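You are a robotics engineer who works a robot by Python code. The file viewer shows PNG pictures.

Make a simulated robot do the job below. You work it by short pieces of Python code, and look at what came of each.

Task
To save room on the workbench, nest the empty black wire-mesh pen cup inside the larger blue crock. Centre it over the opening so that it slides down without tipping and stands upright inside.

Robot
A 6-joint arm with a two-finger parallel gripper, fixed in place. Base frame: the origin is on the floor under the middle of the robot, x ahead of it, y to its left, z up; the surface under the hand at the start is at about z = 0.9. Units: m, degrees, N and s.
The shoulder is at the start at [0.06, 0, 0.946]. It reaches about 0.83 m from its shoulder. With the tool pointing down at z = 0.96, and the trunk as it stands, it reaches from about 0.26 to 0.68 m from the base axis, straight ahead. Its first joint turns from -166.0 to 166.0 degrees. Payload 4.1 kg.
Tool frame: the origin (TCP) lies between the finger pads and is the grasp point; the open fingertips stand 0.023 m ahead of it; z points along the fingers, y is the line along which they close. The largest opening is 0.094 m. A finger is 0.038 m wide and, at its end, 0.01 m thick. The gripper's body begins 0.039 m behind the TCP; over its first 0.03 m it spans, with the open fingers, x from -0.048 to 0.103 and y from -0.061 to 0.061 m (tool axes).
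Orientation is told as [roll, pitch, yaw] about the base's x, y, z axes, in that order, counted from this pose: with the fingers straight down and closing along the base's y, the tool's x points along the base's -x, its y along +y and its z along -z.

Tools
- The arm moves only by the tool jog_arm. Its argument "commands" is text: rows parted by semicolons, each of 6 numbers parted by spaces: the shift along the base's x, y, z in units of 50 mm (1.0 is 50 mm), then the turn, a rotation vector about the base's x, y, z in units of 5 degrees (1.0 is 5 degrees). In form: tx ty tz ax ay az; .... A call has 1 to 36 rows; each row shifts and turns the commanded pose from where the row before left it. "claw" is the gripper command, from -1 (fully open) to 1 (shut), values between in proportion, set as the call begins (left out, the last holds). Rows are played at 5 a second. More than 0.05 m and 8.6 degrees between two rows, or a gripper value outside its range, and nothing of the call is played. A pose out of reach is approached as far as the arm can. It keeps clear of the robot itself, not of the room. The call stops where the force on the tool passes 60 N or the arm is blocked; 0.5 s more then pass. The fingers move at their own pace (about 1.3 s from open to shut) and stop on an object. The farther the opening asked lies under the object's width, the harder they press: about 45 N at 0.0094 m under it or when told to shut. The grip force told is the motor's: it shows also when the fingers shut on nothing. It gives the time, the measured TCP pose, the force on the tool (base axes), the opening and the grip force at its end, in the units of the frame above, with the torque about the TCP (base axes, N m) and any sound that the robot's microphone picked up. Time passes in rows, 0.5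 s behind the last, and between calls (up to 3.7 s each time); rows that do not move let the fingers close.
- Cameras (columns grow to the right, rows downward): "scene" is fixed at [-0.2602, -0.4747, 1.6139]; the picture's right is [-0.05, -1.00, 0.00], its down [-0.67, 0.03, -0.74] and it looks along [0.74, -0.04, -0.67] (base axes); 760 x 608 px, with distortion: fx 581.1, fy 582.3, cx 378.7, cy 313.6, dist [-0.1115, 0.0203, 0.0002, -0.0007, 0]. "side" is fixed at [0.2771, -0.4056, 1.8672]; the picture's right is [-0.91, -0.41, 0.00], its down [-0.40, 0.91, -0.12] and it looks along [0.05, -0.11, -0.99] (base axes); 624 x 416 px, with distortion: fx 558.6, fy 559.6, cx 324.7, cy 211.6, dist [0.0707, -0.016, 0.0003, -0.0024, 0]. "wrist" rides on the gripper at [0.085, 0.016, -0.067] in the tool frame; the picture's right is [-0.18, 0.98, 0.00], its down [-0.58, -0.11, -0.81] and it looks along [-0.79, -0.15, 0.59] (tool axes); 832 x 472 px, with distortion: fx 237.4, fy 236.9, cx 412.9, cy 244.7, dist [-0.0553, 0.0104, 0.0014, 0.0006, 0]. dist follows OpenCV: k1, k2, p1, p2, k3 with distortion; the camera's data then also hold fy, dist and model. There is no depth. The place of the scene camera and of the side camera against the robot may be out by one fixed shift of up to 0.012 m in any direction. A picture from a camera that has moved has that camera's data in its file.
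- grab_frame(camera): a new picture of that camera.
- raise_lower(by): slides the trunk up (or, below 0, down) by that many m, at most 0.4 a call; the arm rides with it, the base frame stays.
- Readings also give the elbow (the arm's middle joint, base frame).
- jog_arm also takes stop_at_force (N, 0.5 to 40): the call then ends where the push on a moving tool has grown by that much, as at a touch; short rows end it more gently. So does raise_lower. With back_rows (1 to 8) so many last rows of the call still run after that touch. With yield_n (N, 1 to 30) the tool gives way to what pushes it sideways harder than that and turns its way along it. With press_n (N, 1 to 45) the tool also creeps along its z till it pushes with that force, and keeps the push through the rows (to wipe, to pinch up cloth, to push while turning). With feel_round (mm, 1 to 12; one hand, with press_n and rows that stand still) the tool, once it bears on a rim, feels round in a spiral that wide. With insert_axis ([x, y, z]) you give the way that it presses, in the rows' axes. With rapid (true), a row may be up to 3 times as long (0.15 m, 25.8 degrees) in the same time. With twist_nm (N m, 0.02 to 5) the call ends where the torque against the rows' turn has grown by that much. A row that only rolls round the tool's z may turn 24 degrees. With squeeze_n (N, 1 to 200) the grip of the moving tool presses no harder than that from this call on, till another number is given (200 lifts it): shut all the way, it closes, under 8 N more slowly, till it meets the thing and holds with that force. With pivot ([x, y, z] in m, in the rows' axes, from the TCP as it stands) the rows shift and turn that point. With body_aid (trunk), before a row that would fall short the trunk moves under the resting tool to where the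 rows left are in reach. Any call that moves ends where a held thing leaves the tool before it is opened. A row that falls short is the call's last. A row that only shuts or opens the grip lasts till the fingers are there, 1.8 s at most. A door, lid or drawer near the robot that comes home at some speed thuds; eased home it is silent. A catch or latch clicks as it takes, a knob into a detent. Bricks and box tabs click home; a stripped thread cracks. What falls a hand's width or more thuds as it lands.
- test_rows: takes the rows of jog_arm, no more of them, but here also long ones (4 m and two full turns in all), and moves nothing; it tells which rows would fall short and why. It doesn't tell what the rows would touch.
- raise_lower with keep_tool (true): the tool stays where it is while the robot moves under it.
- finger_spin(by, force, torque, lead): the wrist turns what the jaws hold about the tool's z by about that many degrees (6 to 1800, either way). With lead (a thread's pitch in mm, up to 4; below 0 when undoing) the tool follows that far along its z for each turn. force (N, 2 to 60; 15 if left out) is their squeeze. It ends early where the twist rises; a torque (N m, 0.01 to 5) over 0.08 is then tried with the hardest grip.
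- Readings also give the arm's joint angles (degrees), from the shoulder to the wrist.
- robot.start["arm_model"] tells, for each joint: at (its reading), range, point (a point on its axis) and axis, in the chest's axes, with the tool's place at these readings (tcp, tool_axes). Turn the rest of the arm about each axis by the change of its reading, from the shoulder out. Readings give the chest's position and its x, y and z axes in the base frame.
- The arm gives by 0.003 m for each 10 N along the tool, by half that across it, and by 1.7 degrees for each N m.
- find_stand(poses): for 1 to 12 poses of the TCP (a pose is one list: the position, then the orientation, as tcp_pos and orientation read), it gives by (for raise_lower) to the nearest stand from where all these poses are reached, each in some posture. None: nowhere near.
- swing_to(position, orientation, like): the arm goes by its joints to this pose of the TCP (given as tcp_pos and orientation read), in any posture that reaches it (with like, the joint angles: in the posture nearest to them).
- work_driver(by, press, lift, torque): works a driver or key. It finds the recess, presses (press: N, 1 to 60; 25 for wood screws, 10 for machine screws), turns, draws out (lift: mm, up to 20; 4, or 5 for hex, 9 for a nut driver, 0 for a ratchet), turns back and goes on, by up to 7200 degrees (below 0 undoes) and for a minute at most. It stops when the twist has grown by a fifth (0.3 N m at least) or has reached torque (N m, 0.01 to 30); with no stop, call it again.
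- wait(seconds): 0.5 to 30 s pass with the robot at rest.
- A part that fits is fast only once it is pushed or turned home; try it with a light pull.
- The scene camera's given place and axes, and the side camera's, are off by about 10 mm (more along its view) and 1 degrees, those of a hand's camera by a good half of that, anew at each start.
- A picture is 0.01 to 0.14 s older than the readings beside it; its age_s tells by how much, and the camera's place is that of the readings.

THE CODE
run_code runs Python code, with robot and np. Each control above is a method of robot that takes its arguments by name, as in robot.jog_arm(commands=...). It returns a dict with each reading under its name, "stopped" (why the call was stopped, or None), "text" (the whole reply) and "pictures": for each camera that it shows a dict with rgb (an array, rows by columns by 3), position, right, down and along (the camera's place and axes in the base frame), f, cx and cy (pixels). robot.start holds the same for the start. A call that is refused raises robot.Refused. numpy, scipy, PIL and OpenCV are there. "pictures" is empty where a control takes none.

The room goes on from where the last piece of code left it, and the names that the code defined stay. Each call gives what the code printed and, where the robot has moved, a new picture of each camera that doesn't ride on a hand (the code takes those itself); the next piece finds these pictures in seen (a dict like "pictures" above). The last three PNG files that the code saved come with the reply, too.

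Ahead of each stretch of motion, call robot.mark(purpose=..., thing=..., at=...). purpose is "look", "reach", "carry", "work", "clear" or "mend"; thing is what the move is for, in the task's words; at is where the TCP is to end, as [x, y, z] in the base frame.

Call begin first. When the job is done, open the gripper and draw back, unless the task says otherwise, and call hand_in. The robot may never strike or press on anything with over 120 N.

Request:
begin()

```text
The code runs in /workdir/runs/start0.
time_s: 0.0
tcp_pos: [0.3002, -0.2864, 1.2372]
orientation: [0.1, -0.1, 0.1]
contact_force: [-0.9, 0.5, -0.2]
wrist_torque: [0.03, -0.01, 0.02]
finger_gap: 0.094
grasp_force: 0.1
joint angles: [49.9, 7.6, 0.0, 59.8, 0.0, 112.6, -49.9]
elbow: [0.1093, -0.0599, 1.2497]
trunk travel left (down, up): [-0.376, 0.214]
chest position: [0.0005, 0.0004, 0.946]
chest axes: [[1.0, -0.0002, 0.0], [0.0002, 1.0, 0.0], [0.0, 0.0, 1.0]]
at 0 s; pictures: scene, side
```

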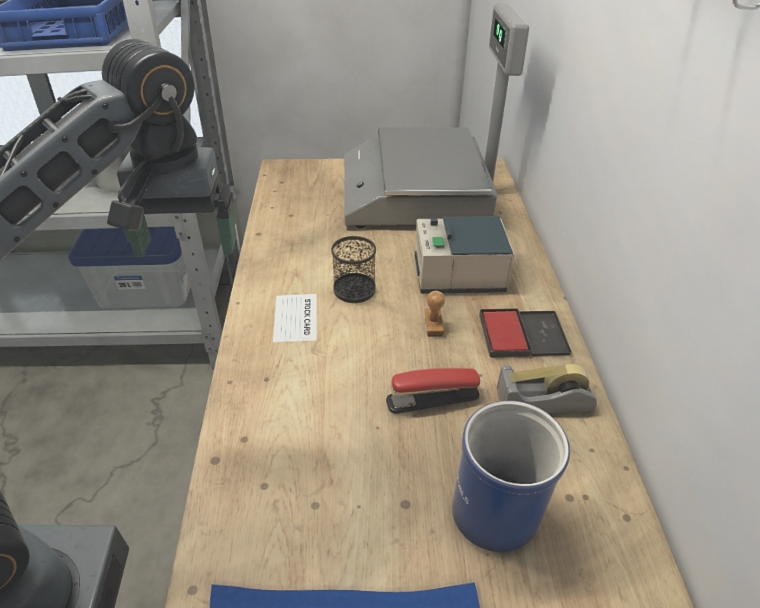

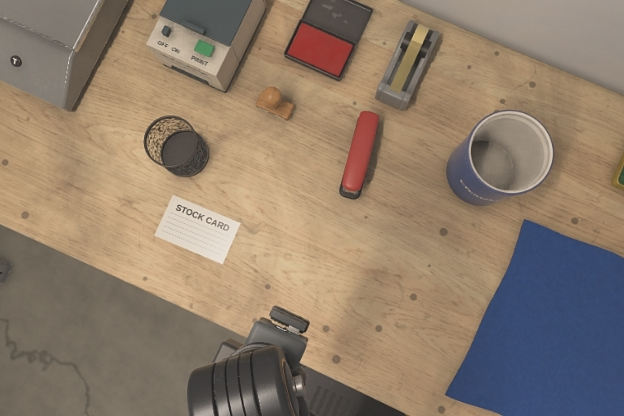

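```python
import cv2, json
from PIL import Image
st=robot.start
print({k:(v if k not in('pictures',) else list(v)) for k,v in st.items()})
for k,p in st['pictures'].items():
    print(k,{a:b for a,b in p.items() if a!='rgb'})
def crop(p,box,s,name):
    im=Image.fromarray(p['rgb']).crop(box)
    im=im.resize((im.width*s,im.height*s),Image.BICUBIC); im.save(name)
P=st['pictures']
w=robot.grab_frame(camera='wrist')
W0=w['pictures']['wrist']
print({a:b for a,b in W0.items() if a!='rgb'})
Image.fromarray(W0['rgb']).save('w0.png')
crop(P['scene'],(314,220,394,320),10,'a.png')
crop(P['side'],(130,100,230,190),10,'b.png')
```

```text
{'stopped': None, 'text': 'time_s: 0.0\ntcp_pos: [0.3002, -0.2864, 1.2372]\norientation: [0.1, -0.1, 0.1]\ncontact_force: [-0.9, 0.5, -0.2]\nwrist_torque: [0.03, -0.01, 0.02]\nfinger_gap: 0.094\ngrasp_force: 0.1\njoint angles: [49.9, 7.6, 0.0, 59.8, 0.0, 112.6, -49.9]\nelbow: [0.1093, -0.0599, 1.2497]\ntrunk travel left (down, up): [-0.376, 0.214]\nchest position: [0.0005, 0.0004, 0.946]\nchest axes: [[1.0, -0.0002, 0.0], [0.0002, 1.0, 0.0], [0.0, 0.0, 1.0]]', 'time_s': 0.0, 'tcp_pos': [0.3002, -0.2864, 1.2372], 'orientation': [0.1, -0.1, 0.1], 'contact_force': [-0.9, 0.5, -0.2], 'wrist_torque': [0.03, -0.01, 0.02], 'finger_gap': 0.094, 'grasp_force': 0.1, 'joint angles': [49.9, 7.6, 0.0, 59.8, 0.0, 112.6, -49.9], 'elbow': [0.1093, -0.0599, 1.2497], 'trunk travel left (down, up)': [-0.376, 0.214], 'chest position': [0.0005, 0.0004, 0.946], 'chest axes': [[1.0, -0.0002, 0.0], [0.0002, 1.0, 0.0], [0.0, 0.0, 1.0]], 'pictures': ['scene', 'wrist', 'side'], 'arm_model': {'at': [49.94, 7.61, 0.0, 59.78, 0.0, 112.61, -49.93], 'range': [[-164.0, 164.0], [-84.0, 118.0], [0.0, 0.0], [2.0, 147.0], [-164.0, 164.0], [-115.0, 115.0], [-172.0, 172.0]], 'point': [[0.06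, 0.0, -0.1608], [0.06, 0.0, 0.0001], [0.068, -0.0095, 0.0929], [0.1097, -0.0591, 0.3047], [0.1648, -0.1246, 0.3796], [0.3009, -0.2864, 0.4677], [0.3009, -0.2864, 0.3977]], 'axis': [[0.0, 0.0, -1.0], [0.7654, 0.6436, 0.0], [0.0, 0.0, 0.0], [0.7654, 0.6436, 0.0], [0.5941, -0.7065, 0.3845], [0.7654, 0.6436, -0.0001], [0.0, 0.0, -1.0]], 'slides': [False, False, False, False, False, False, False], 'tcp': [0.3009, -0.2864, 0.2907], 'tool_axes': [[-1.0, 0.0002, 0.0], [0.0002, 1.0, 0.0], [0.0, 0.0, -1.0]]}}
scene {'position': array([-0.2602, -0.4747,  1.6139]), 'right': array([-0.0501, -0.9987,  0.    ]), 'down': array([-0.6713,  0.0337, -0.7404]), 'along': array([ 0.7395, -0.0371, -0.6722]), 'f': 581.1, 'cx': 378.7, 'cy': 313.6, 'fy': 582.3, 'dist': array([-0.1115,  0.0203,  0.0002, -0.0007,  0.    ]), 'model': 'radial', 'age_s': 0.105}
wrist {'position': array([ 0.215 , -0.2709,  1.3037]), 'right': array([1.833e-01, 9.830e-01, 5.000e-04]), 'down': array([ 0.5807, -0.1087,  0.8068]), 'along': array([ 0.7933, -0.1477, -0.5908]), 'f': 237.4, 'cx': 412.9, 'cy': 244.7, 'fy': 236.9, 'dist': array([-0.0553,  0.0104,  0.0014,  0.0006,  0.    ]), 'model': 'radial', 'age_s': 0.032}
side {'position': array([ 0.2771, -0.4056,  1.8672]), 'right': array([-0.9131, -0.4077,  0.    ]), 'down': array([-0.4048,  0.9067, -0.1187]), 'along': array([ 0.0484, -0.1084, -0.9929]), 'f': 558.6, 'cx': 324.7, 'cy': 211.6, 'fy': 559.6, 'dist': array([ 0.0707, -0.016 ,  0.0003, -0.0024,  0.    ]), 'model': 'radial', 'age_s': 0.077}
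{'position': array([ 0.215 , -0.2709,  1.3037]), 'right': array([1.833e-01, 9.830e-01, 5.000e-04]), 'down': array([ 0.5807, -0.1087,  0.8068]), 'along': array([ 0.7933, -0.1477, -0.5908]), 'f': 237.4, 'cx': 412.9, 'cy': 244.7, 'fy': 236.9, 'dist': array([-0.0553,  0.0104,  0.0014,  0.0006,  0.    ]), 'model': 'radial', 'age_s': 0.032}
at 0 s; pictures: w0.png, a.png, b.png
```

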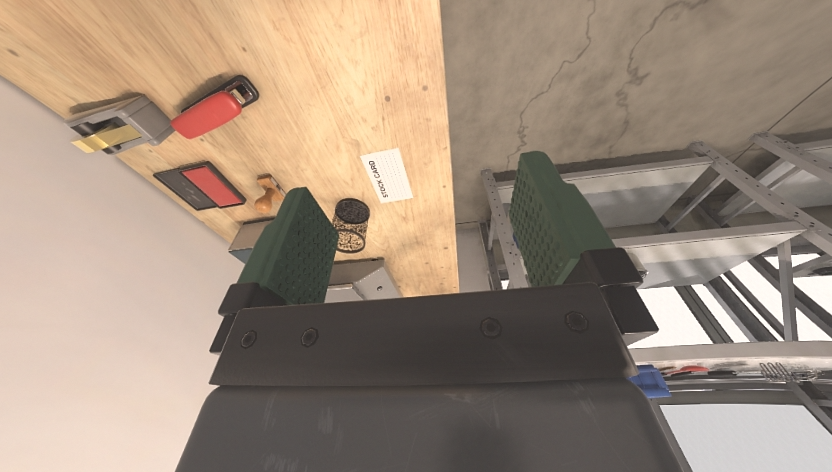

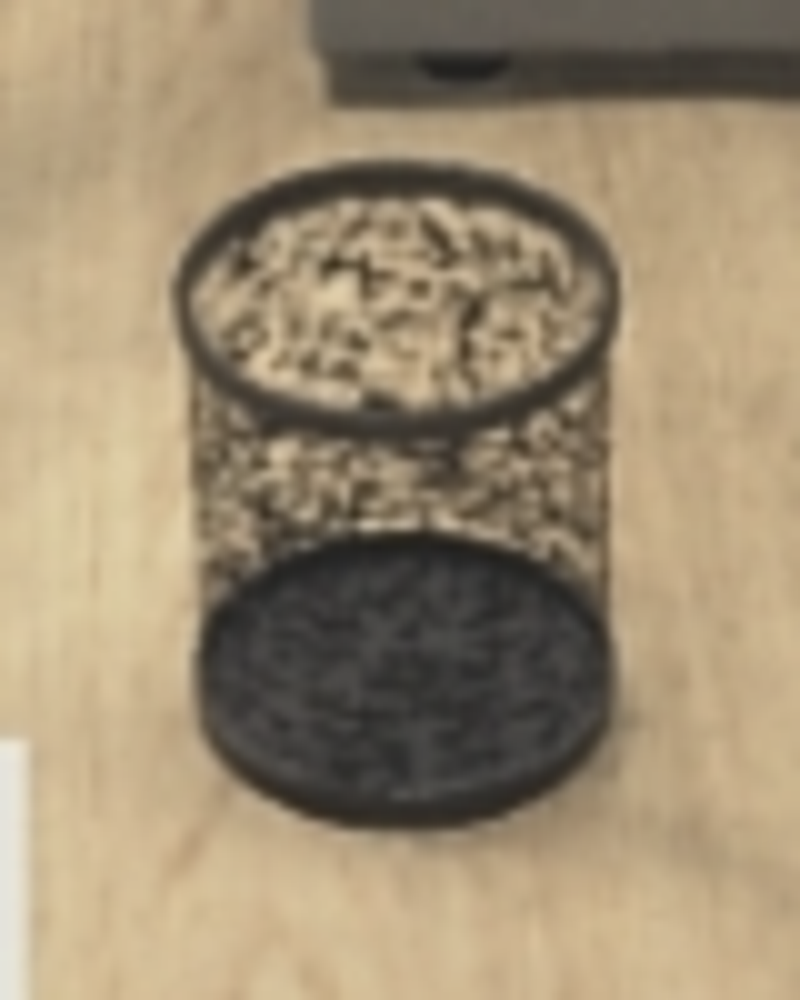

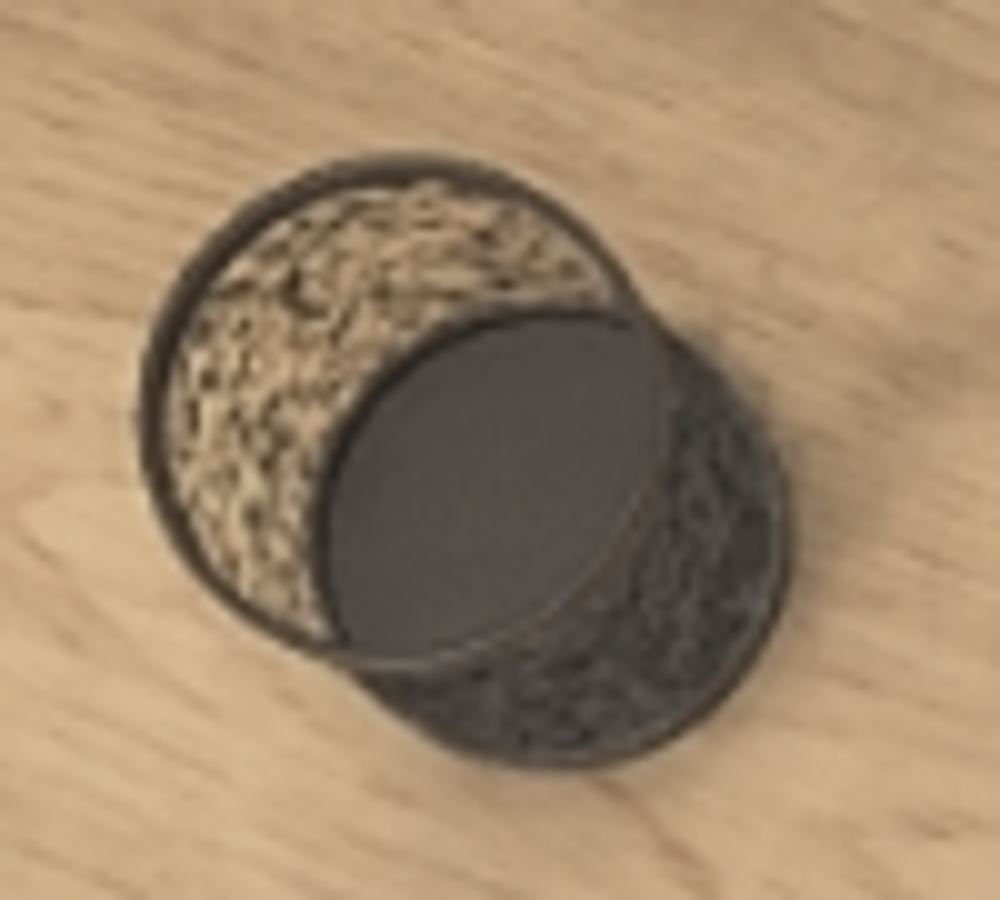

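```python
crop(P['scene'],(440,390,580,560),6,'a.png')
crop(P['side'],(435,100,565,215),8,'b.png')
crop(W0,(320,185,385,265),12,'c.png')
```

```text
at 0 s; pictures: a.png, b.png, c.png
```

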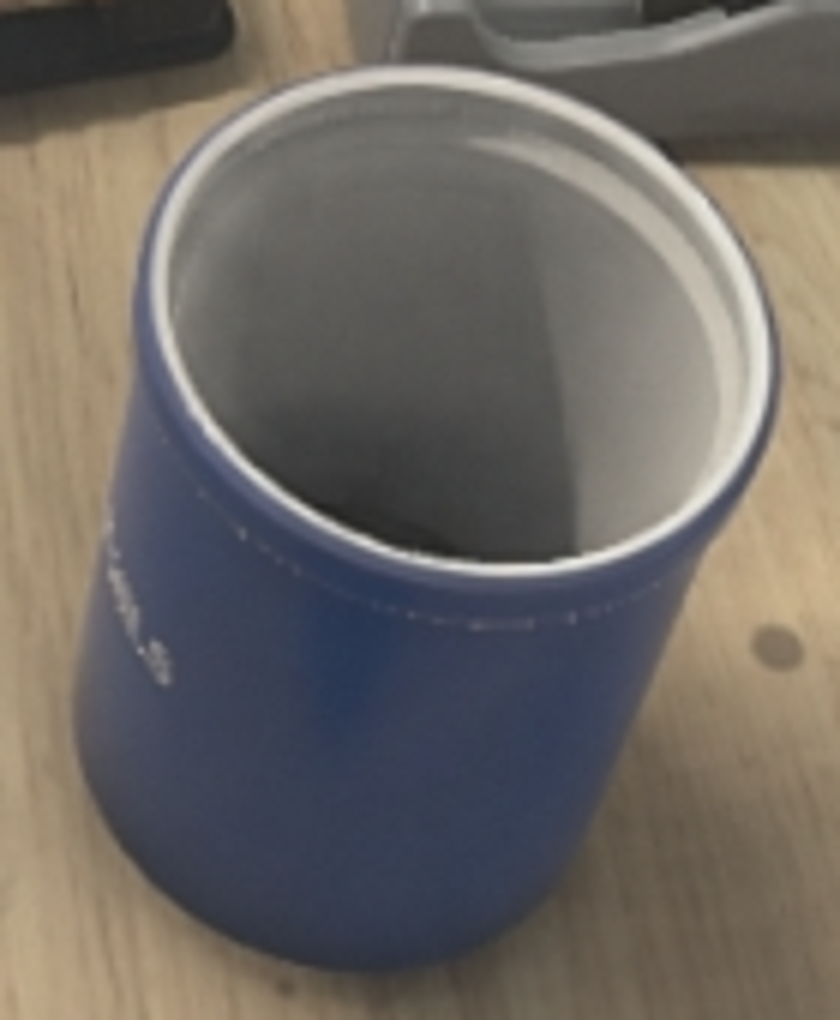

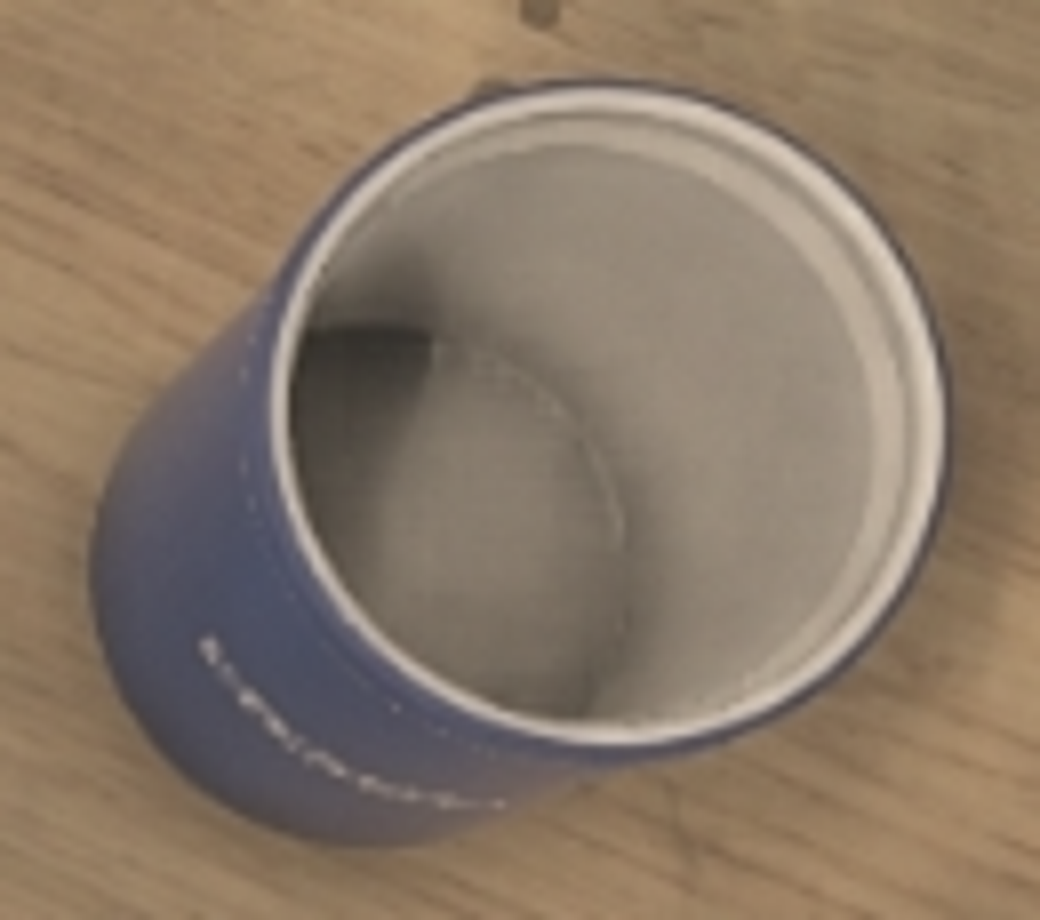

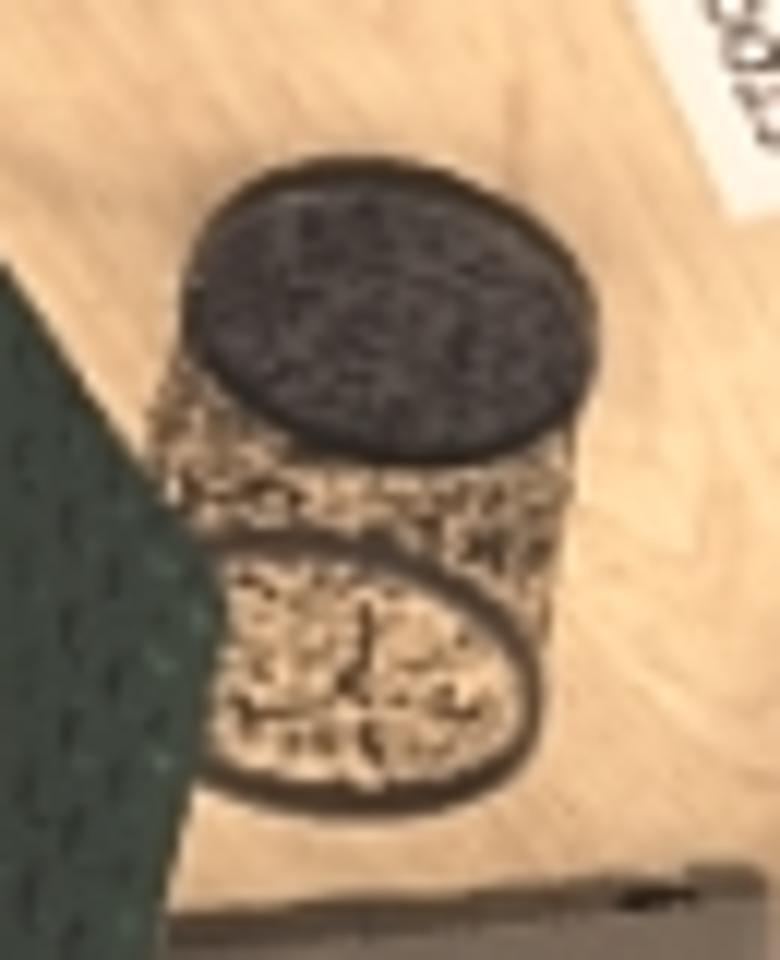

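```python
from scipy.optimize import least_squares
from scipy.spatial.transform import Rotation as Rot
def K(p): return np.array([[p['f'],0,p['cx']],[0,p['fy'],p['cy']],[0,0,1.]])
def Rm(p):
    R=np.array([p['right'],p['down'],p['along']]); u,s,vt=np.linalg.svd(R); return u@vt
def rays(p,uv):
    uv=np.array(uv,float).reshape(-1,1,2)
    n=cv2.undistortPointsIter(uv,K(p),np.array(p['dist']),None,None,(3,100,1e-9)).reshape(-1,2)
    d=np.c_[n,np.ones(len(n))]@Rm(p); return d/np.linalg.norm(d,axis=1)[:,None]
def onz(p,uv,z):
    d=rays(p,uv); o=np.array(p['position']); return o+d*((z-o[2])/d[:,2])[:,None]
def proj(p,X):
    X=np.array(X,float).reshape(-1,3); c=(X-p['position'])@Rm(p).T
    return cv2.projectPoints(c,np.zeros(3),np.zeros(3),K(p),np.array(p['dist']))[0].reshape(-1,2)
def tri(obs):
    A=np.zeros((3,3));b=np.zeros(3)
    for p,uv in obs:
        d=rays(p,uv)[0];M=np.eye(3)-np.outer(d,d);A+=M;b+=M@p['position']
    X=np.linalg.solve(A,b); return X,[np.round(proj(p,X)[0]-uv,1) for p,uv in obs]
def un(pts,o,s): return np.array(pts,float)/s+np.array(o)-0.5
def circ(xy):
    A=np.c_[2*xy[:,:2],np.ones(len(xy))];b=(xy[:,:2]**2).sum(1);s=np.linalg.lstsq(A,b,rcond=None)[0]
    r=np.sqrt(s[2]+s[0]**2+s[1]**2); return np.round([s[0],s[1],r,np.std(np.linalg.norm(xy[:,:2]-s[:2],axis=1))],4)
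S,D=P['scene'],P['side']
cup_top_S=un([(172,298),(398,157),(623,295),(400,440),(230,205),(560,205),(240,395),(565,390)],(314,220),10)
cup_bot_S=un([(196,680),(405,832),(616,680),(260,787),(550,785)],(314,220),10)
cup_top_D=un([(137,415),(400,151),(205,240),(590,225),(210,585),(400,672),(670,420),(590,600)],(130,100),10)
cup_bot_D=un([(797,540),(560,772),(730,703),(740,385),(420,732)],(130,100),10)
cr_top_S=un([(150,295),(400,68),(770,350),(520,575),(230,128),(620,125),(720,225),(700,510),(270,490),(185,395)],(440,390),6) # outer edge of white
cr_top_D=un([(272,400),(605,86),(943,420),(615,744),(370,180),(840,180),(850,645),(375,655)],(435,100),8)
cr_bot_S=un([(76,720),(130,850),(240,938),(375,971),(480,945),(560,870)],(440,390),6)
cr_bot_D=un([(90,570),(120,690),(220,803),(350,848),(440,835)],(435,100),8)
for nm,a,b,zs in[('cuptop',cup_top_S,cup_top_D,[.96,.98,1.0,1.02]),('cupbot',cup_bot_S,cup_bot_D,[.88,.9,.92]),('crtop',cr_top_S,cr_top_D,[1.02,1.04,1.06,1.08]),('crbot',cr_bot_S,cr_bot_D,[.88,.9,.92])]:
    for z in zs: print(nm,z,circ(onz(S,a,z)),circ(onz(D,b,z)))
crop(S,(260,280,330,355),12,'a.png');crop(D,(145,185,250,275),9,'b.png');crop(W0,(350,140,425,212),12,'c.png')
```

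```text
cuptop 0.96 [ 0.645  -0.4713  0.0441  0.0013] [ 6.019e-01 -5.084e-01  4.350e-02  5.000e-04]
cuptop 0.98 [ 0.6173 -0.4714  0.0427  0.0012] [ 5.947e-01 -5.061e-01  4.250e-02  5.000e-04]
cuptop 1.0 [ 0.5896 -0.4715  0.0414  0.0012] [ 5.876e-01 -5.038e-01  4.160e-02  5.000e-04]
cuptop 1.02 [ 0.5619 -0.4716  0.04    0.0012] [ 5.804e-01 -5.016e-01  4.060e-02  5.000e-04]
cupbot 0.88 [ 0.6232 -0.4705  0.0414  0.0009] [ 5.952e-01 -5.073e-01  4.220e-02  2.000e-04]
cupbot 0.9 [ 0.5991 -0.4706  0.0403  0.0008] [ 5.887e-01 -5.053e-01  4.130e-02  2.000e-04]
cupbot 0.92 [ 0.5751 -0.4707  0.0391  0.0008] [ 5.823e-01 -5.032e-01  4.050e-02  2.000e-04]
crtop 1.02 [ 1.517e-01 -6.658e-01  6.320e-02  5.000e-04] [ 0.0959 -0.6997  0.0641  0.0007]
crtop 1.04 [ 1.378e-01 -6.593e-01  6.110e-02  5.000e-04] [ 1.002e-01 -6.928e-01  6.260e-02  6.000e-04]
crtop 1.06 [ 1.239e-01 -6.529e-01  5.900e-02  5.000e-04] [ 1.045e-01 -6.858e-01  6.110e-02  6.000e-04]
crtop 1.08 [ 1.101e-01 -6.465e-01  5.680e-02  5.000e-04] [ 1.088e-01 -6.789e-01  5.960e-02  6.000e-04]
crbot 0.88 [ 1.348e-01 -6.567e-01  5.970e-02  5.000e-04] [ 1.013e-01 -6.912e-01  5.980e-02  4.000e-04]
crbot 0.9 [ 1.240e-01 -6.517e-01  5.810e-02  5.000e-04] [ 1.049e-01 -6.854e-01  5.860e-02  4.000e-04]
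crbot 0.92 [ 1.132e-01 -6.468e-01  5.650e-02  5.000e-04] [ 1.085e-01 -6.796e-01  5.740e-02  4.000e-04]
at 0 s; pictures: a.png, b.png, c.png
```

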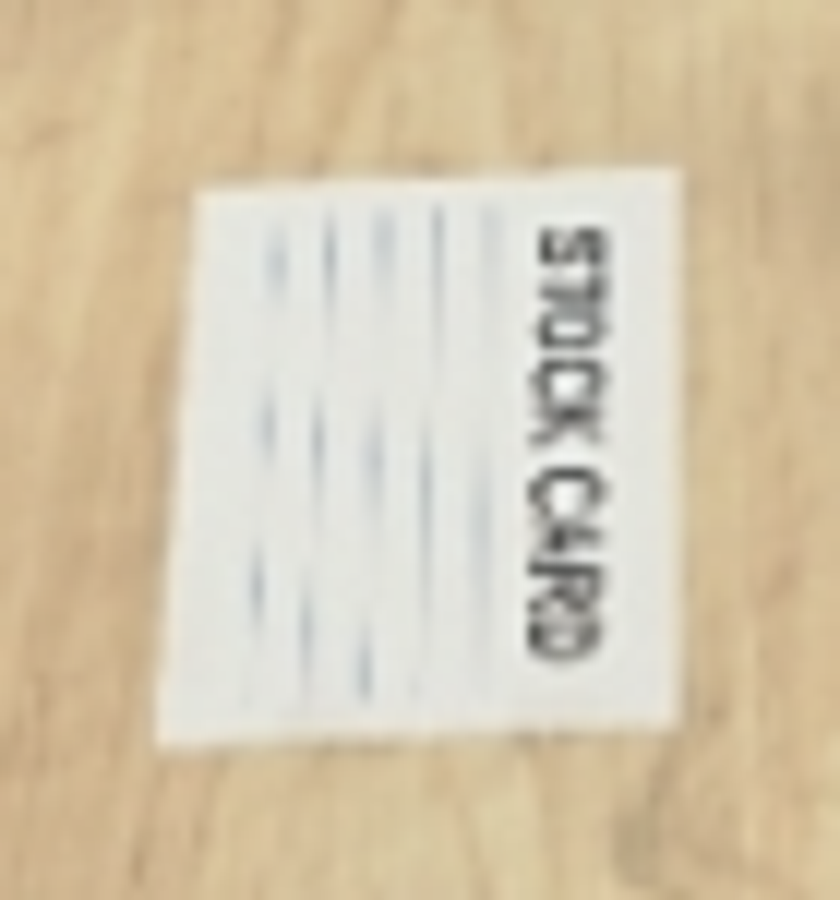

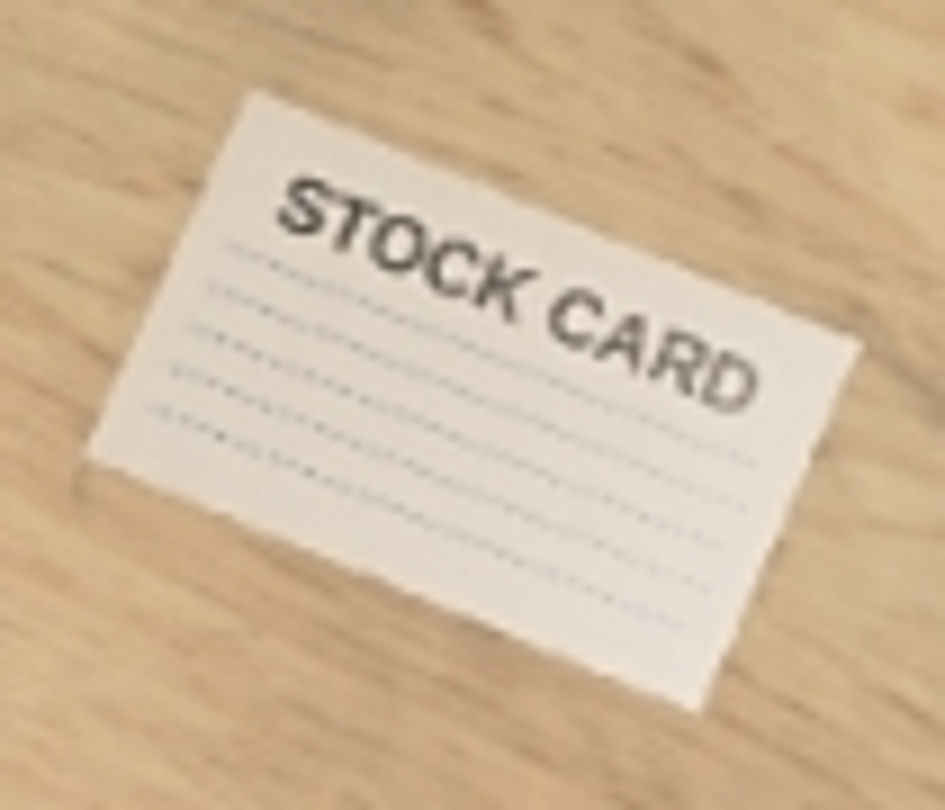

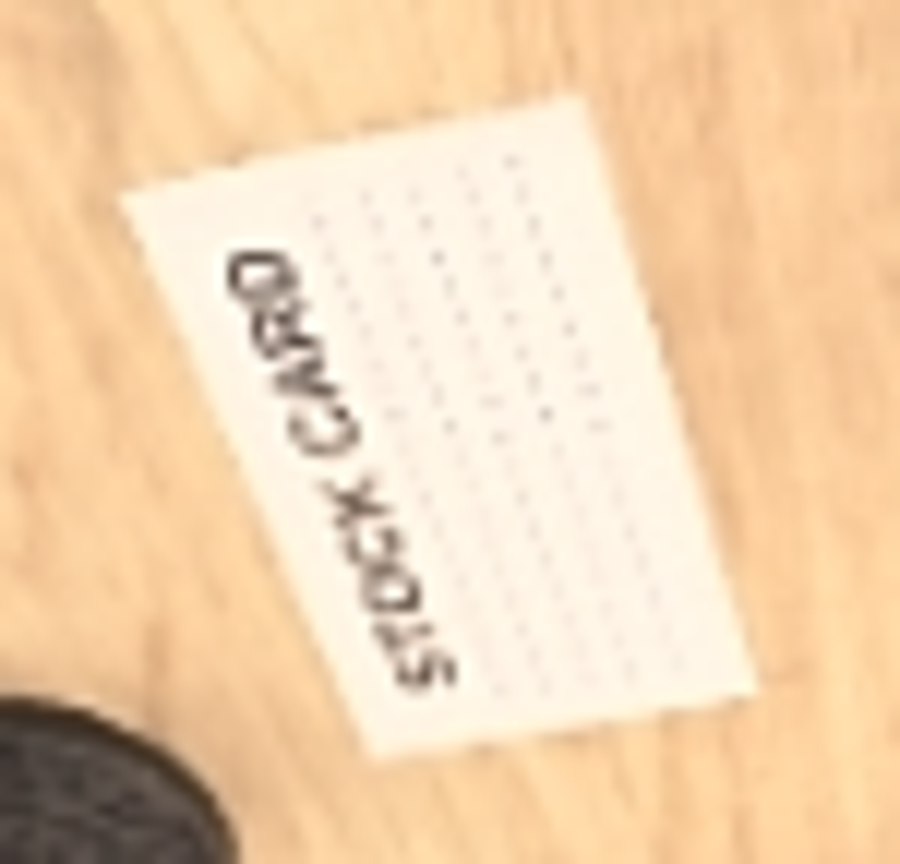

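```python
card_S=un([(683,167),(680,725),(155,748),(196,188)],(260,280),12) # S-top, D-top, D-bottom, S-bottom
card_D=un([(252,87),(865,343),(699,716),(84,456)],(145,185),9)
card_W=un([(373,762),(117,197),(580,94),(762,693)],(350,140),12)
for p,c in[(S,card_S),(D,card_D),(W0,card_W)]:
    X=onz(p,c,0.9);print(np.round(X[:,:2],4).tolist(),np.round(np.linalg.norm(X-np.roll(X,1,0),axis=1),4))
def rect(p,z=0.9,x0=-0.05,x1=0.85,y0=-0.9,y1=-0.2,res=0.001):
    xs=np.arange(x0,x1-1e-9,res);ys=np.arange(y1,y0+1e-9,-res)
    X,Y=np.meshgrid(xs,ys);Pw=np.c_[X.ravel(),Y.ravel(),np.full(X.size,z)]
    c=(Pw-p['position'])@Rm(p).T;n=c[:,:2]/c[:,2:];k1,k2,p1,p2,_=p['dist'];r2=(n**2).sum(1);f=1+k1*r2+k2*r2**2
    u=(n[:,0]*f+2*p1*n[:,0]*n[:,1]+p2*(r2+2*n[:,0]**2))*p['f']+p['cx'];v=(n[:,1]*f+p1*(r2+2*n[:,1]**2)+2*p2*n[:,0]*n[:,1])*p['fy']+p['cy']
    u[c[:,2]<0.01]=-10
    return cv2.remap(p['rgb'],u.reshape(X.shape).astype('f4'),v.reshape(X.shape).astype('f4'),cv2.INTER_CUBIC)
for p,n in[(S,'a'),(D,'b'),(W0,'c')]: Image.fromarray(rect(p)).save(n+'.png')
```

```text
[[0.5881, -0.3986], [0.4626, -0.4018], [0.4616, -0.3256], [0.5869, -0.3215]] [0.0771 0.1255 0.0762 0.1254]
[[0.5782, -0.4312], [0.4496, -0.4342], [0.4481, -0.3567], [0.576, -0.3541]] [0.0771 0.1286 0.0775 0.128 ]
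[[0.5814, -0.4155], [0.4539, -0.42], [0.4504, -0.3431], [0.5778, -0.3382]] [0.0775 0.1275 0.077  0.1275]
at 0 s; pictures: a.png, b.png, c.png
```

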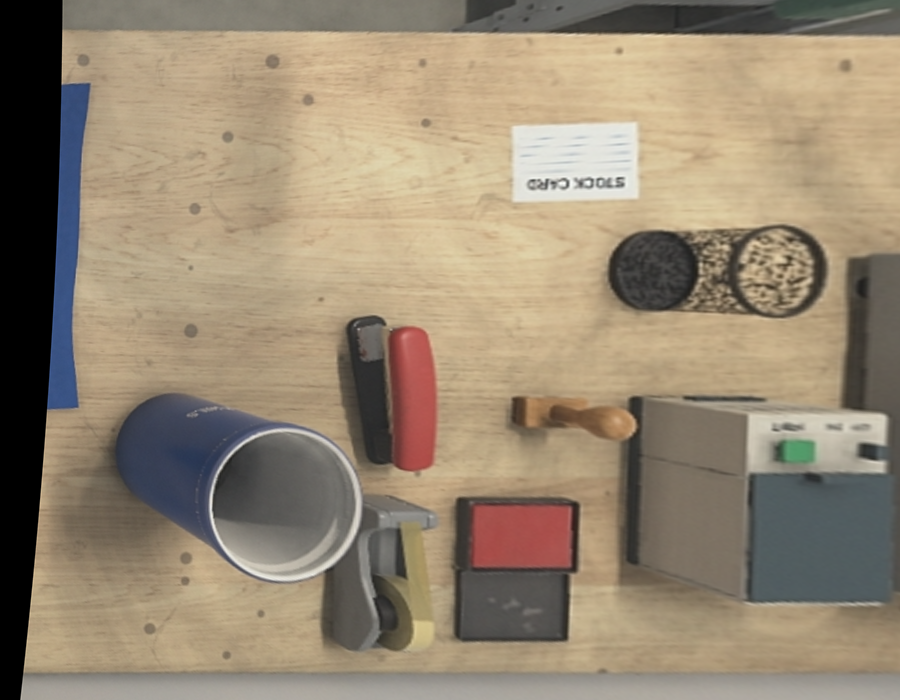

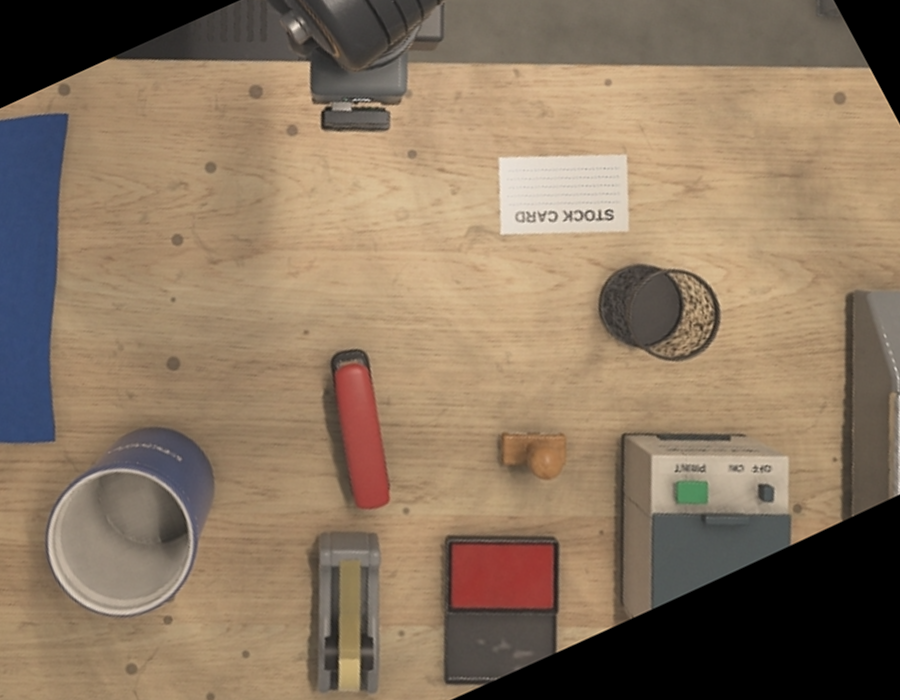

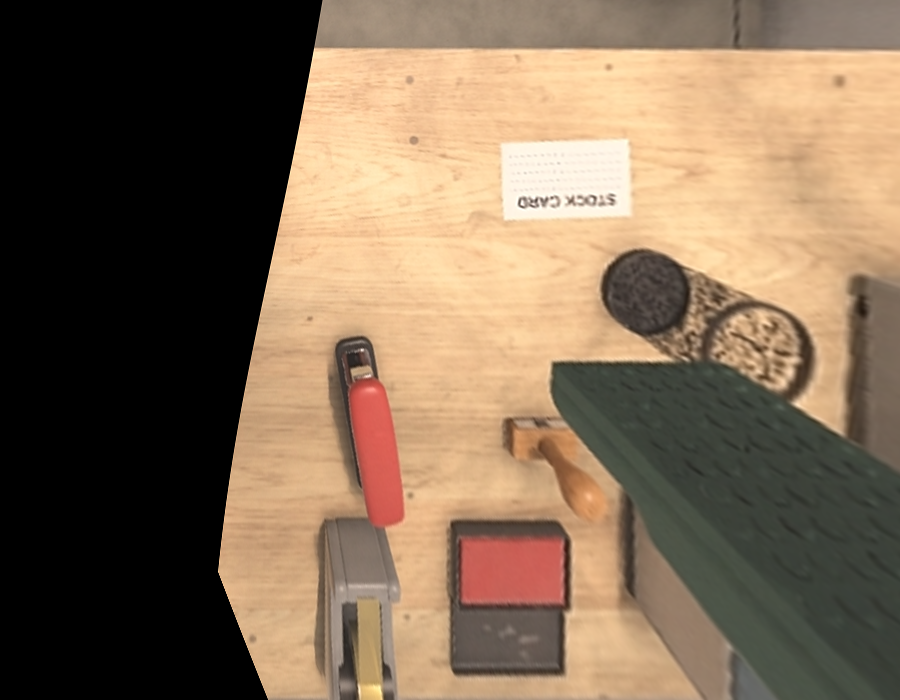

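```python
def blob(p,uv,r):
    g=p['rgb'].astype(float)[:,:,0]; u,v=uv
    for it in range(4):
        n=int(np.ceil(r*2))+1
        pa=cv2.getRectSubPix(g.astype('f4'),(2*n+1,2*n+1),(float(u),float(v)))
        yy,xx=np.mgrid[-n:n+1,-n:n+1];rr=np.hypot(xx,yy)
        bg=np.median(pa[(rr>r*1.4)&(rr<=n)]);d=bg-pa;d[rr>r*1.4]=0
        w=np.clip(d-0.35*d.max(),0,None)
        u+=(w*xx).sum()/w.sum();v+=(w*yy).sum()/w.sum()
    return np.array([u,v])
def fromrect(p,xy): return proj(p,[-0.05+xy[0]/1000,-0.2-xy[1]/1000,0.9])[0]
kn={'k1':((83,61),(65,90),None),'k2':((273,62),(256,92),None),'k3':((308,100),(292,131),None),'k4':((228,137),(211,168),None),
'k5':((195,209),(178,240),None),'k6':((191,331),(174,364),None),'k7':((426,123),(412,155),(414,140)),'k8':((619,51),(608,82),(609,67)),
'k9':((846,66),(840,98),(840,81)),'k10':((321,299),(306,332),(310,318)),'k11':((150,629),(132,669),None),'k12':((261,613),(246,654),(252,638)),
'k13':((185,581),(168,620),None),'k14':((422,63),None,(409,79))}
obs=[] # (camname, ptname, uv)
cams={'S':S,'D':D,'W0':W0}
for k,v in kn.items():
    for c,xy in zip(['S','D','W0'],v):
        if xy is None: continue
        u0=fromrect(cams[c],xy);u=blob(cams[c],u0,4 if c!='W0' else 3);obs.append((c,k,u))
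        if np.linalg.norm(u-u0)>1: print(k,c,u-u0)
for i in range(4):
    for c,a in zip(['S','D','W0'],[card_S,card_D,card_W]): obs.append((c,'c%d'%i,a[i]))
def adj(p,d):
    q=dict(p);R=Rm(p)
    q['position']=np.array(p['position'])+d[:3]@R
    R2=Rot.from_rotvec(d[3:6]).as_matrix()@R
    q['right'],q['down'],q['along']=R2;return q
def camset(x):
    return {c:adj(p,x[0:6] if c[0]=='S' else x[6:12] if c[0]=='D' else x[12:18]) for c,p in cams.items()}
def BA(extra=None,ne=0,e0=[]):
    names=sorted({o[1] for o in obs});X0=[]
    for n in names:
        X0+=list(np.mean([onz(cams[c],u,0.9)[0,:2] for c,k,u in obs if k==n],0))
    x0=np.r_[np.zeros(18),0.9,e0,X0];ne=len(e0)
    def f(x):
        C=camset(x);pts=x[19+ne:].reshape(-1,2);r=[]
        for c in C:
            oo=[o for o in obs if o[0]==c]
            if not oo: continue
            X=np.array([[*pts[names.index(o[1])],x[18]] for o in oo])
            r.append(((proj(C[c],X)-np.array([o[2] for o in oo]))/0.35).ravel())
        sg=np.array([.008,.008,.012,.011,.011,.011])
        r+= [x[0:6]/sg,x[6:12]/sg,x[12:18]/(sg*.5),[(x[18]-.9)/.01]]
        if extra: r.append(extra(C,x[18],x[19:19+ne]))
        return np.concatenate(r)
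    s=least_squares(f,x0,loss='soft_l1',x_scale=0.01)
    cov=np.linalg.pinv(s.jac.T@s.jac)
    return s,camset(s.x),dict(zip(names,s.x[19+ne:].reshape(-1,2))),np.sqrt(np.diag(cov))
s,C,pts,sd=BA()
np.set_printoptions(suppress=True,precision=4,linewidth=160)
print(s.x[:19],sd[:19],np.sqrt(np.mean(s.fun**2)),np.abs(s.fun).max())
cr_in_D=un([(570,145),(700,172),(800,252),(860,360),(873,450),(850,560),(790,645),(460,170)],(435,100),8)
cr_in_S=un([(470,143),(560,175),(640,235),(700,320),(718,400),(705,465)],(440,390),6)
cr_fl_D=un([(470,345),(555,400),(610,480),(627,560),(615,650)],(435,100),8)
cr_lip_D=un([(290,400),(600,110),(915,420),(615,722),(385,197),(820,200),(830,628),(392,640)],(435,100),8)
for nm,a,b,zs in[('cuptop',cup_top_S,cup_top_D,[.98,.99,1.0]),('cupbot',cup_bot_S,cup_bot_D,[.9,.905]),('crtop',cr_top_S,cr_top_D,[1.05,1.06,1.07]),('crbot',cr_bot_S,cr_bot_D,[.9,.91]),('crin',cr_in_S,cr_in_D,[1.03,1.04,1.05])]:
    for z in zs: print(nm,z,circ(onz(C['S'],a,z)),circ(onz(C['D'],b,z)))
for z in [.9,.91,.92,.93]: print('floor',z,circ(onz(C['D'],cr_fl_D,z)))
print(circ(onz(C['D'],cr_lip_D,1.058)))
crop(S,(90,130,260,280),6,'a.png');crop(W0,(200,130,680,400),2,'b.png')
```

```text
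k1 S [-1.05789854 -0.09908947]
[ 0.0085  0.0075 -0.011  -0.0056 -0.0082  0.0095 -0.006   0.0068  0.0087  0.0062  0.004   0.0048 -0.      0.0012  0.0012  0.0006  0.0017 -0.0015  0.9053] [0.006  0.0047 0.0107 0.0029 0.0043 0.0037 0.0061 0.0062 0.01   0.0043 0.0056 0.0051 0.0037 0.0038 0.0052 0.0037 0.0044 0.0036 0.0081] 0.3884893175406054 1.4531986207815148
cuptop 0.98 [ 0.6155 -0.4871  0.0433  0.0012] [ 0.5953 -0.4895  0.042   0.0005]
cuptop 0.99 [ 0.6015 -0.487   0.0426  0.0012] [ 0.5917 -0.4884  0.0416  0.0005]
cuptop 1.0 [ 0.5875 -0.4869  0.0419  0.0012] [ 0.5881 -0.4874  0.0411  0.0005]
cupbot 0.9 [ 0.5963 -0.4872  0.0406  0.0008] [ 0.5898 -0.4882  0.0409  0.0002]
cupbot 0.905 [ 0.5902 -0.4871  0.0403  0.0008] [ 0.5881 -0.4877  0.0407  0.0002]
crtop 1.05 [ 0.1245 -0.6731  0.0609  0.0005] [ 0.1099 -0.6728  0.0609  0.0006]
crtop 1.06 [ 0.1174 -0.6697  0.0599  0.0004] [ 0.112  -0.6694  0.0601  0.0006]
crtop 1.07 [ 0.1104 -0.6664  0.0588  0.0004] [ 0.1141 -0.666   0.0594  0.0006]
crbot 0.9 [ 0.117  -0.6698  0.0585  0.0004] [ 0.112  -0.6688  0.058   0.0004]
crbot 0.91 [ 0.1116 -0.6672  0.0577  0.0004] [ 0.1138 -0.6659  0.0574  0.0004]
crin 1.03 [ 0.1272 -0.6731  0.0561  0.0001] [ 0.1091 -0.6739  0.0549  0.0004]
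crin 1.04 [ 0.1204 -0.6699  0.0551  0.0001] [ 0.1111 -0.6706  0.0542  0.0004]
crin 1.05 [ 0.1135 -0.6666  0.0542  0.0001] [ 0.1132 -0.6672  0.0536  0.0004]
floor 0.9 [ 0.1088 -0.6738  0.0522  0.0001]
floor 0.91 [ 0.1106 -0.6709  0.0517  0.0001]
floor 0.92 [ 0.1124 -0.6681  0.0511  0.0001]
floor 0.93 [ 0.1142 -0.6652  0.0506  0.0001]
[ 0.1122 -0.6696  0.0559  0.0004]
at 0 s; pictures: a.png, b.png
```

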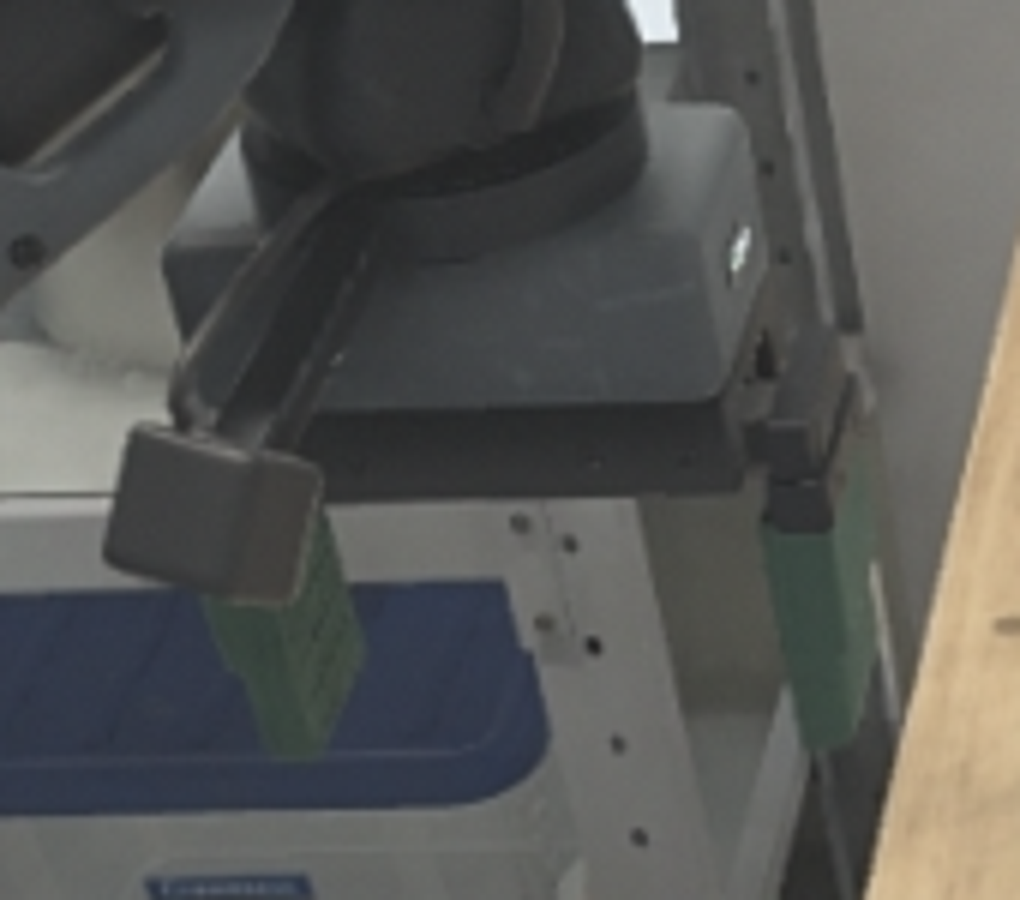

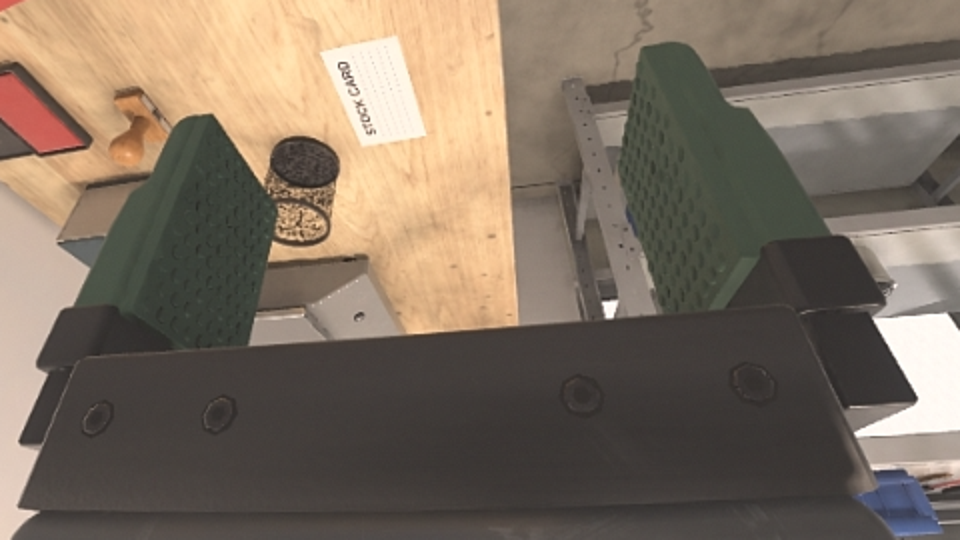

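```python
R0=np.diag([-1.,1,-1])
def Rtool(o): return Rot.from_euler('xyz',o,degrees=True).as_matrix()@R0
def ori(R): return Rot.from_matrix(R@R0).as_euler('xyz',degrees=True)
def radial_pose(az,tilt):
    # az: outward direction; tool y points back at the robot; tips lean outward by tilt
    u=np.array([np.cos(np.radians(az)),np.sin(np.radians(az)),0]);t=np.cross([0,0,1],u)
    return Rot.from_rotvec(-t*np.radians(tilt)).as_matrix()@Rtool([0,0,az+90]),u
cup=np.array([0.588,-0.487,0.903]);crock=np.array([0.113,-0.667,1.066]);sh=np.array([0.0605,0.0004,0])
azc=np.degrees(np.arctan2(*(cup-sh)[1::-1]));azk=np.degrees(np.arctan2(*(crock-sh)[1::-1]));print(azc,azk)
for tilt in[4,5,6,7,8,9,10,12]:
    R,u=radial_pose(azc,tilt);p=cup-u*0.038-R[:,2]*0.105;wr=p-R[:,2]*0.177
    r=robot.find_stand(poses=[[*map(float,p),*map(float,ori(R))]])
    print('cup',tilt,p,np.hypot(*(wr-sh)[:2]).round(4),r['text'])
for z in [1.19,1.03]:
  for tilt in[0,2,4,6]:
    R,u=radial_pose(azk,tilt);p=crock-u*0.032-R[:,2]*0.105;p[2]=z;wr=p-R[:,2]*0.177
    r=robot.find_stand(poses=[[*map(float,p),*map(float,ori(R))]])
    print('crock',tilt,p,np.linalg.norm(wr-sh-[0,0,1.16]).round(4),r['text'])
crop(W0,(205,175,355,365),6,'a.png');crop(W0,(495,140,675,350),5,'b.png')
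```

```text
-42.737347254512365 -85.50217731852919
cup 4 [ 0.5547 -0.4562  1.0077] 0.6605 by: None
cup 5 [ 0.5534 -0.455   1.0076] 0.6556 by: None
cup 6 [ 0.552  -0.4538  1.0074] 0.6507 by: None
cup 7 [ 0.5507 -0.4525  1.0072] 0.6458 by: None
cup 8 [ 0.5494 -0.4513  1.007 ] 0.641 by: None
cup 9 [ 0.548  -0.4501  1.0067] 0.6361 by: None
cup 10 [ 0.5467 -0.4488  1.0064] 0.6312 by: None
cup 12 [ 0.5441 -0.4464  1.0057] 0.6216 by: None
crock 0 [ 0.1105 -0.6351  1.19  ] 0.6702 by: None
crock 2 [ 0.1102 -0.6314  1.19  ] 0.6608 by: None
crock 4 [ 0.1099 -0.6278  1.19  ] 0.6514 by: None
crock 6 [ 0.1096 -0.6242  1.19  ] 0.6419 by: None
crock 0 [ 0.1105 -0.6351  1.03  ] 0.6392 by: None
crock 2 [ 0.1102 -0.6314  1.03  ] 0.6294 by: None
crock 4 [ 0.1099 -0.6278  1.03  ] 0.6195 by: 0.2
crock 6 [ 0.1096 -0.6242  1.03  ] 0.6097 by: 0.2
at 0 s; pictures: scene, side, a.png, b.png
```

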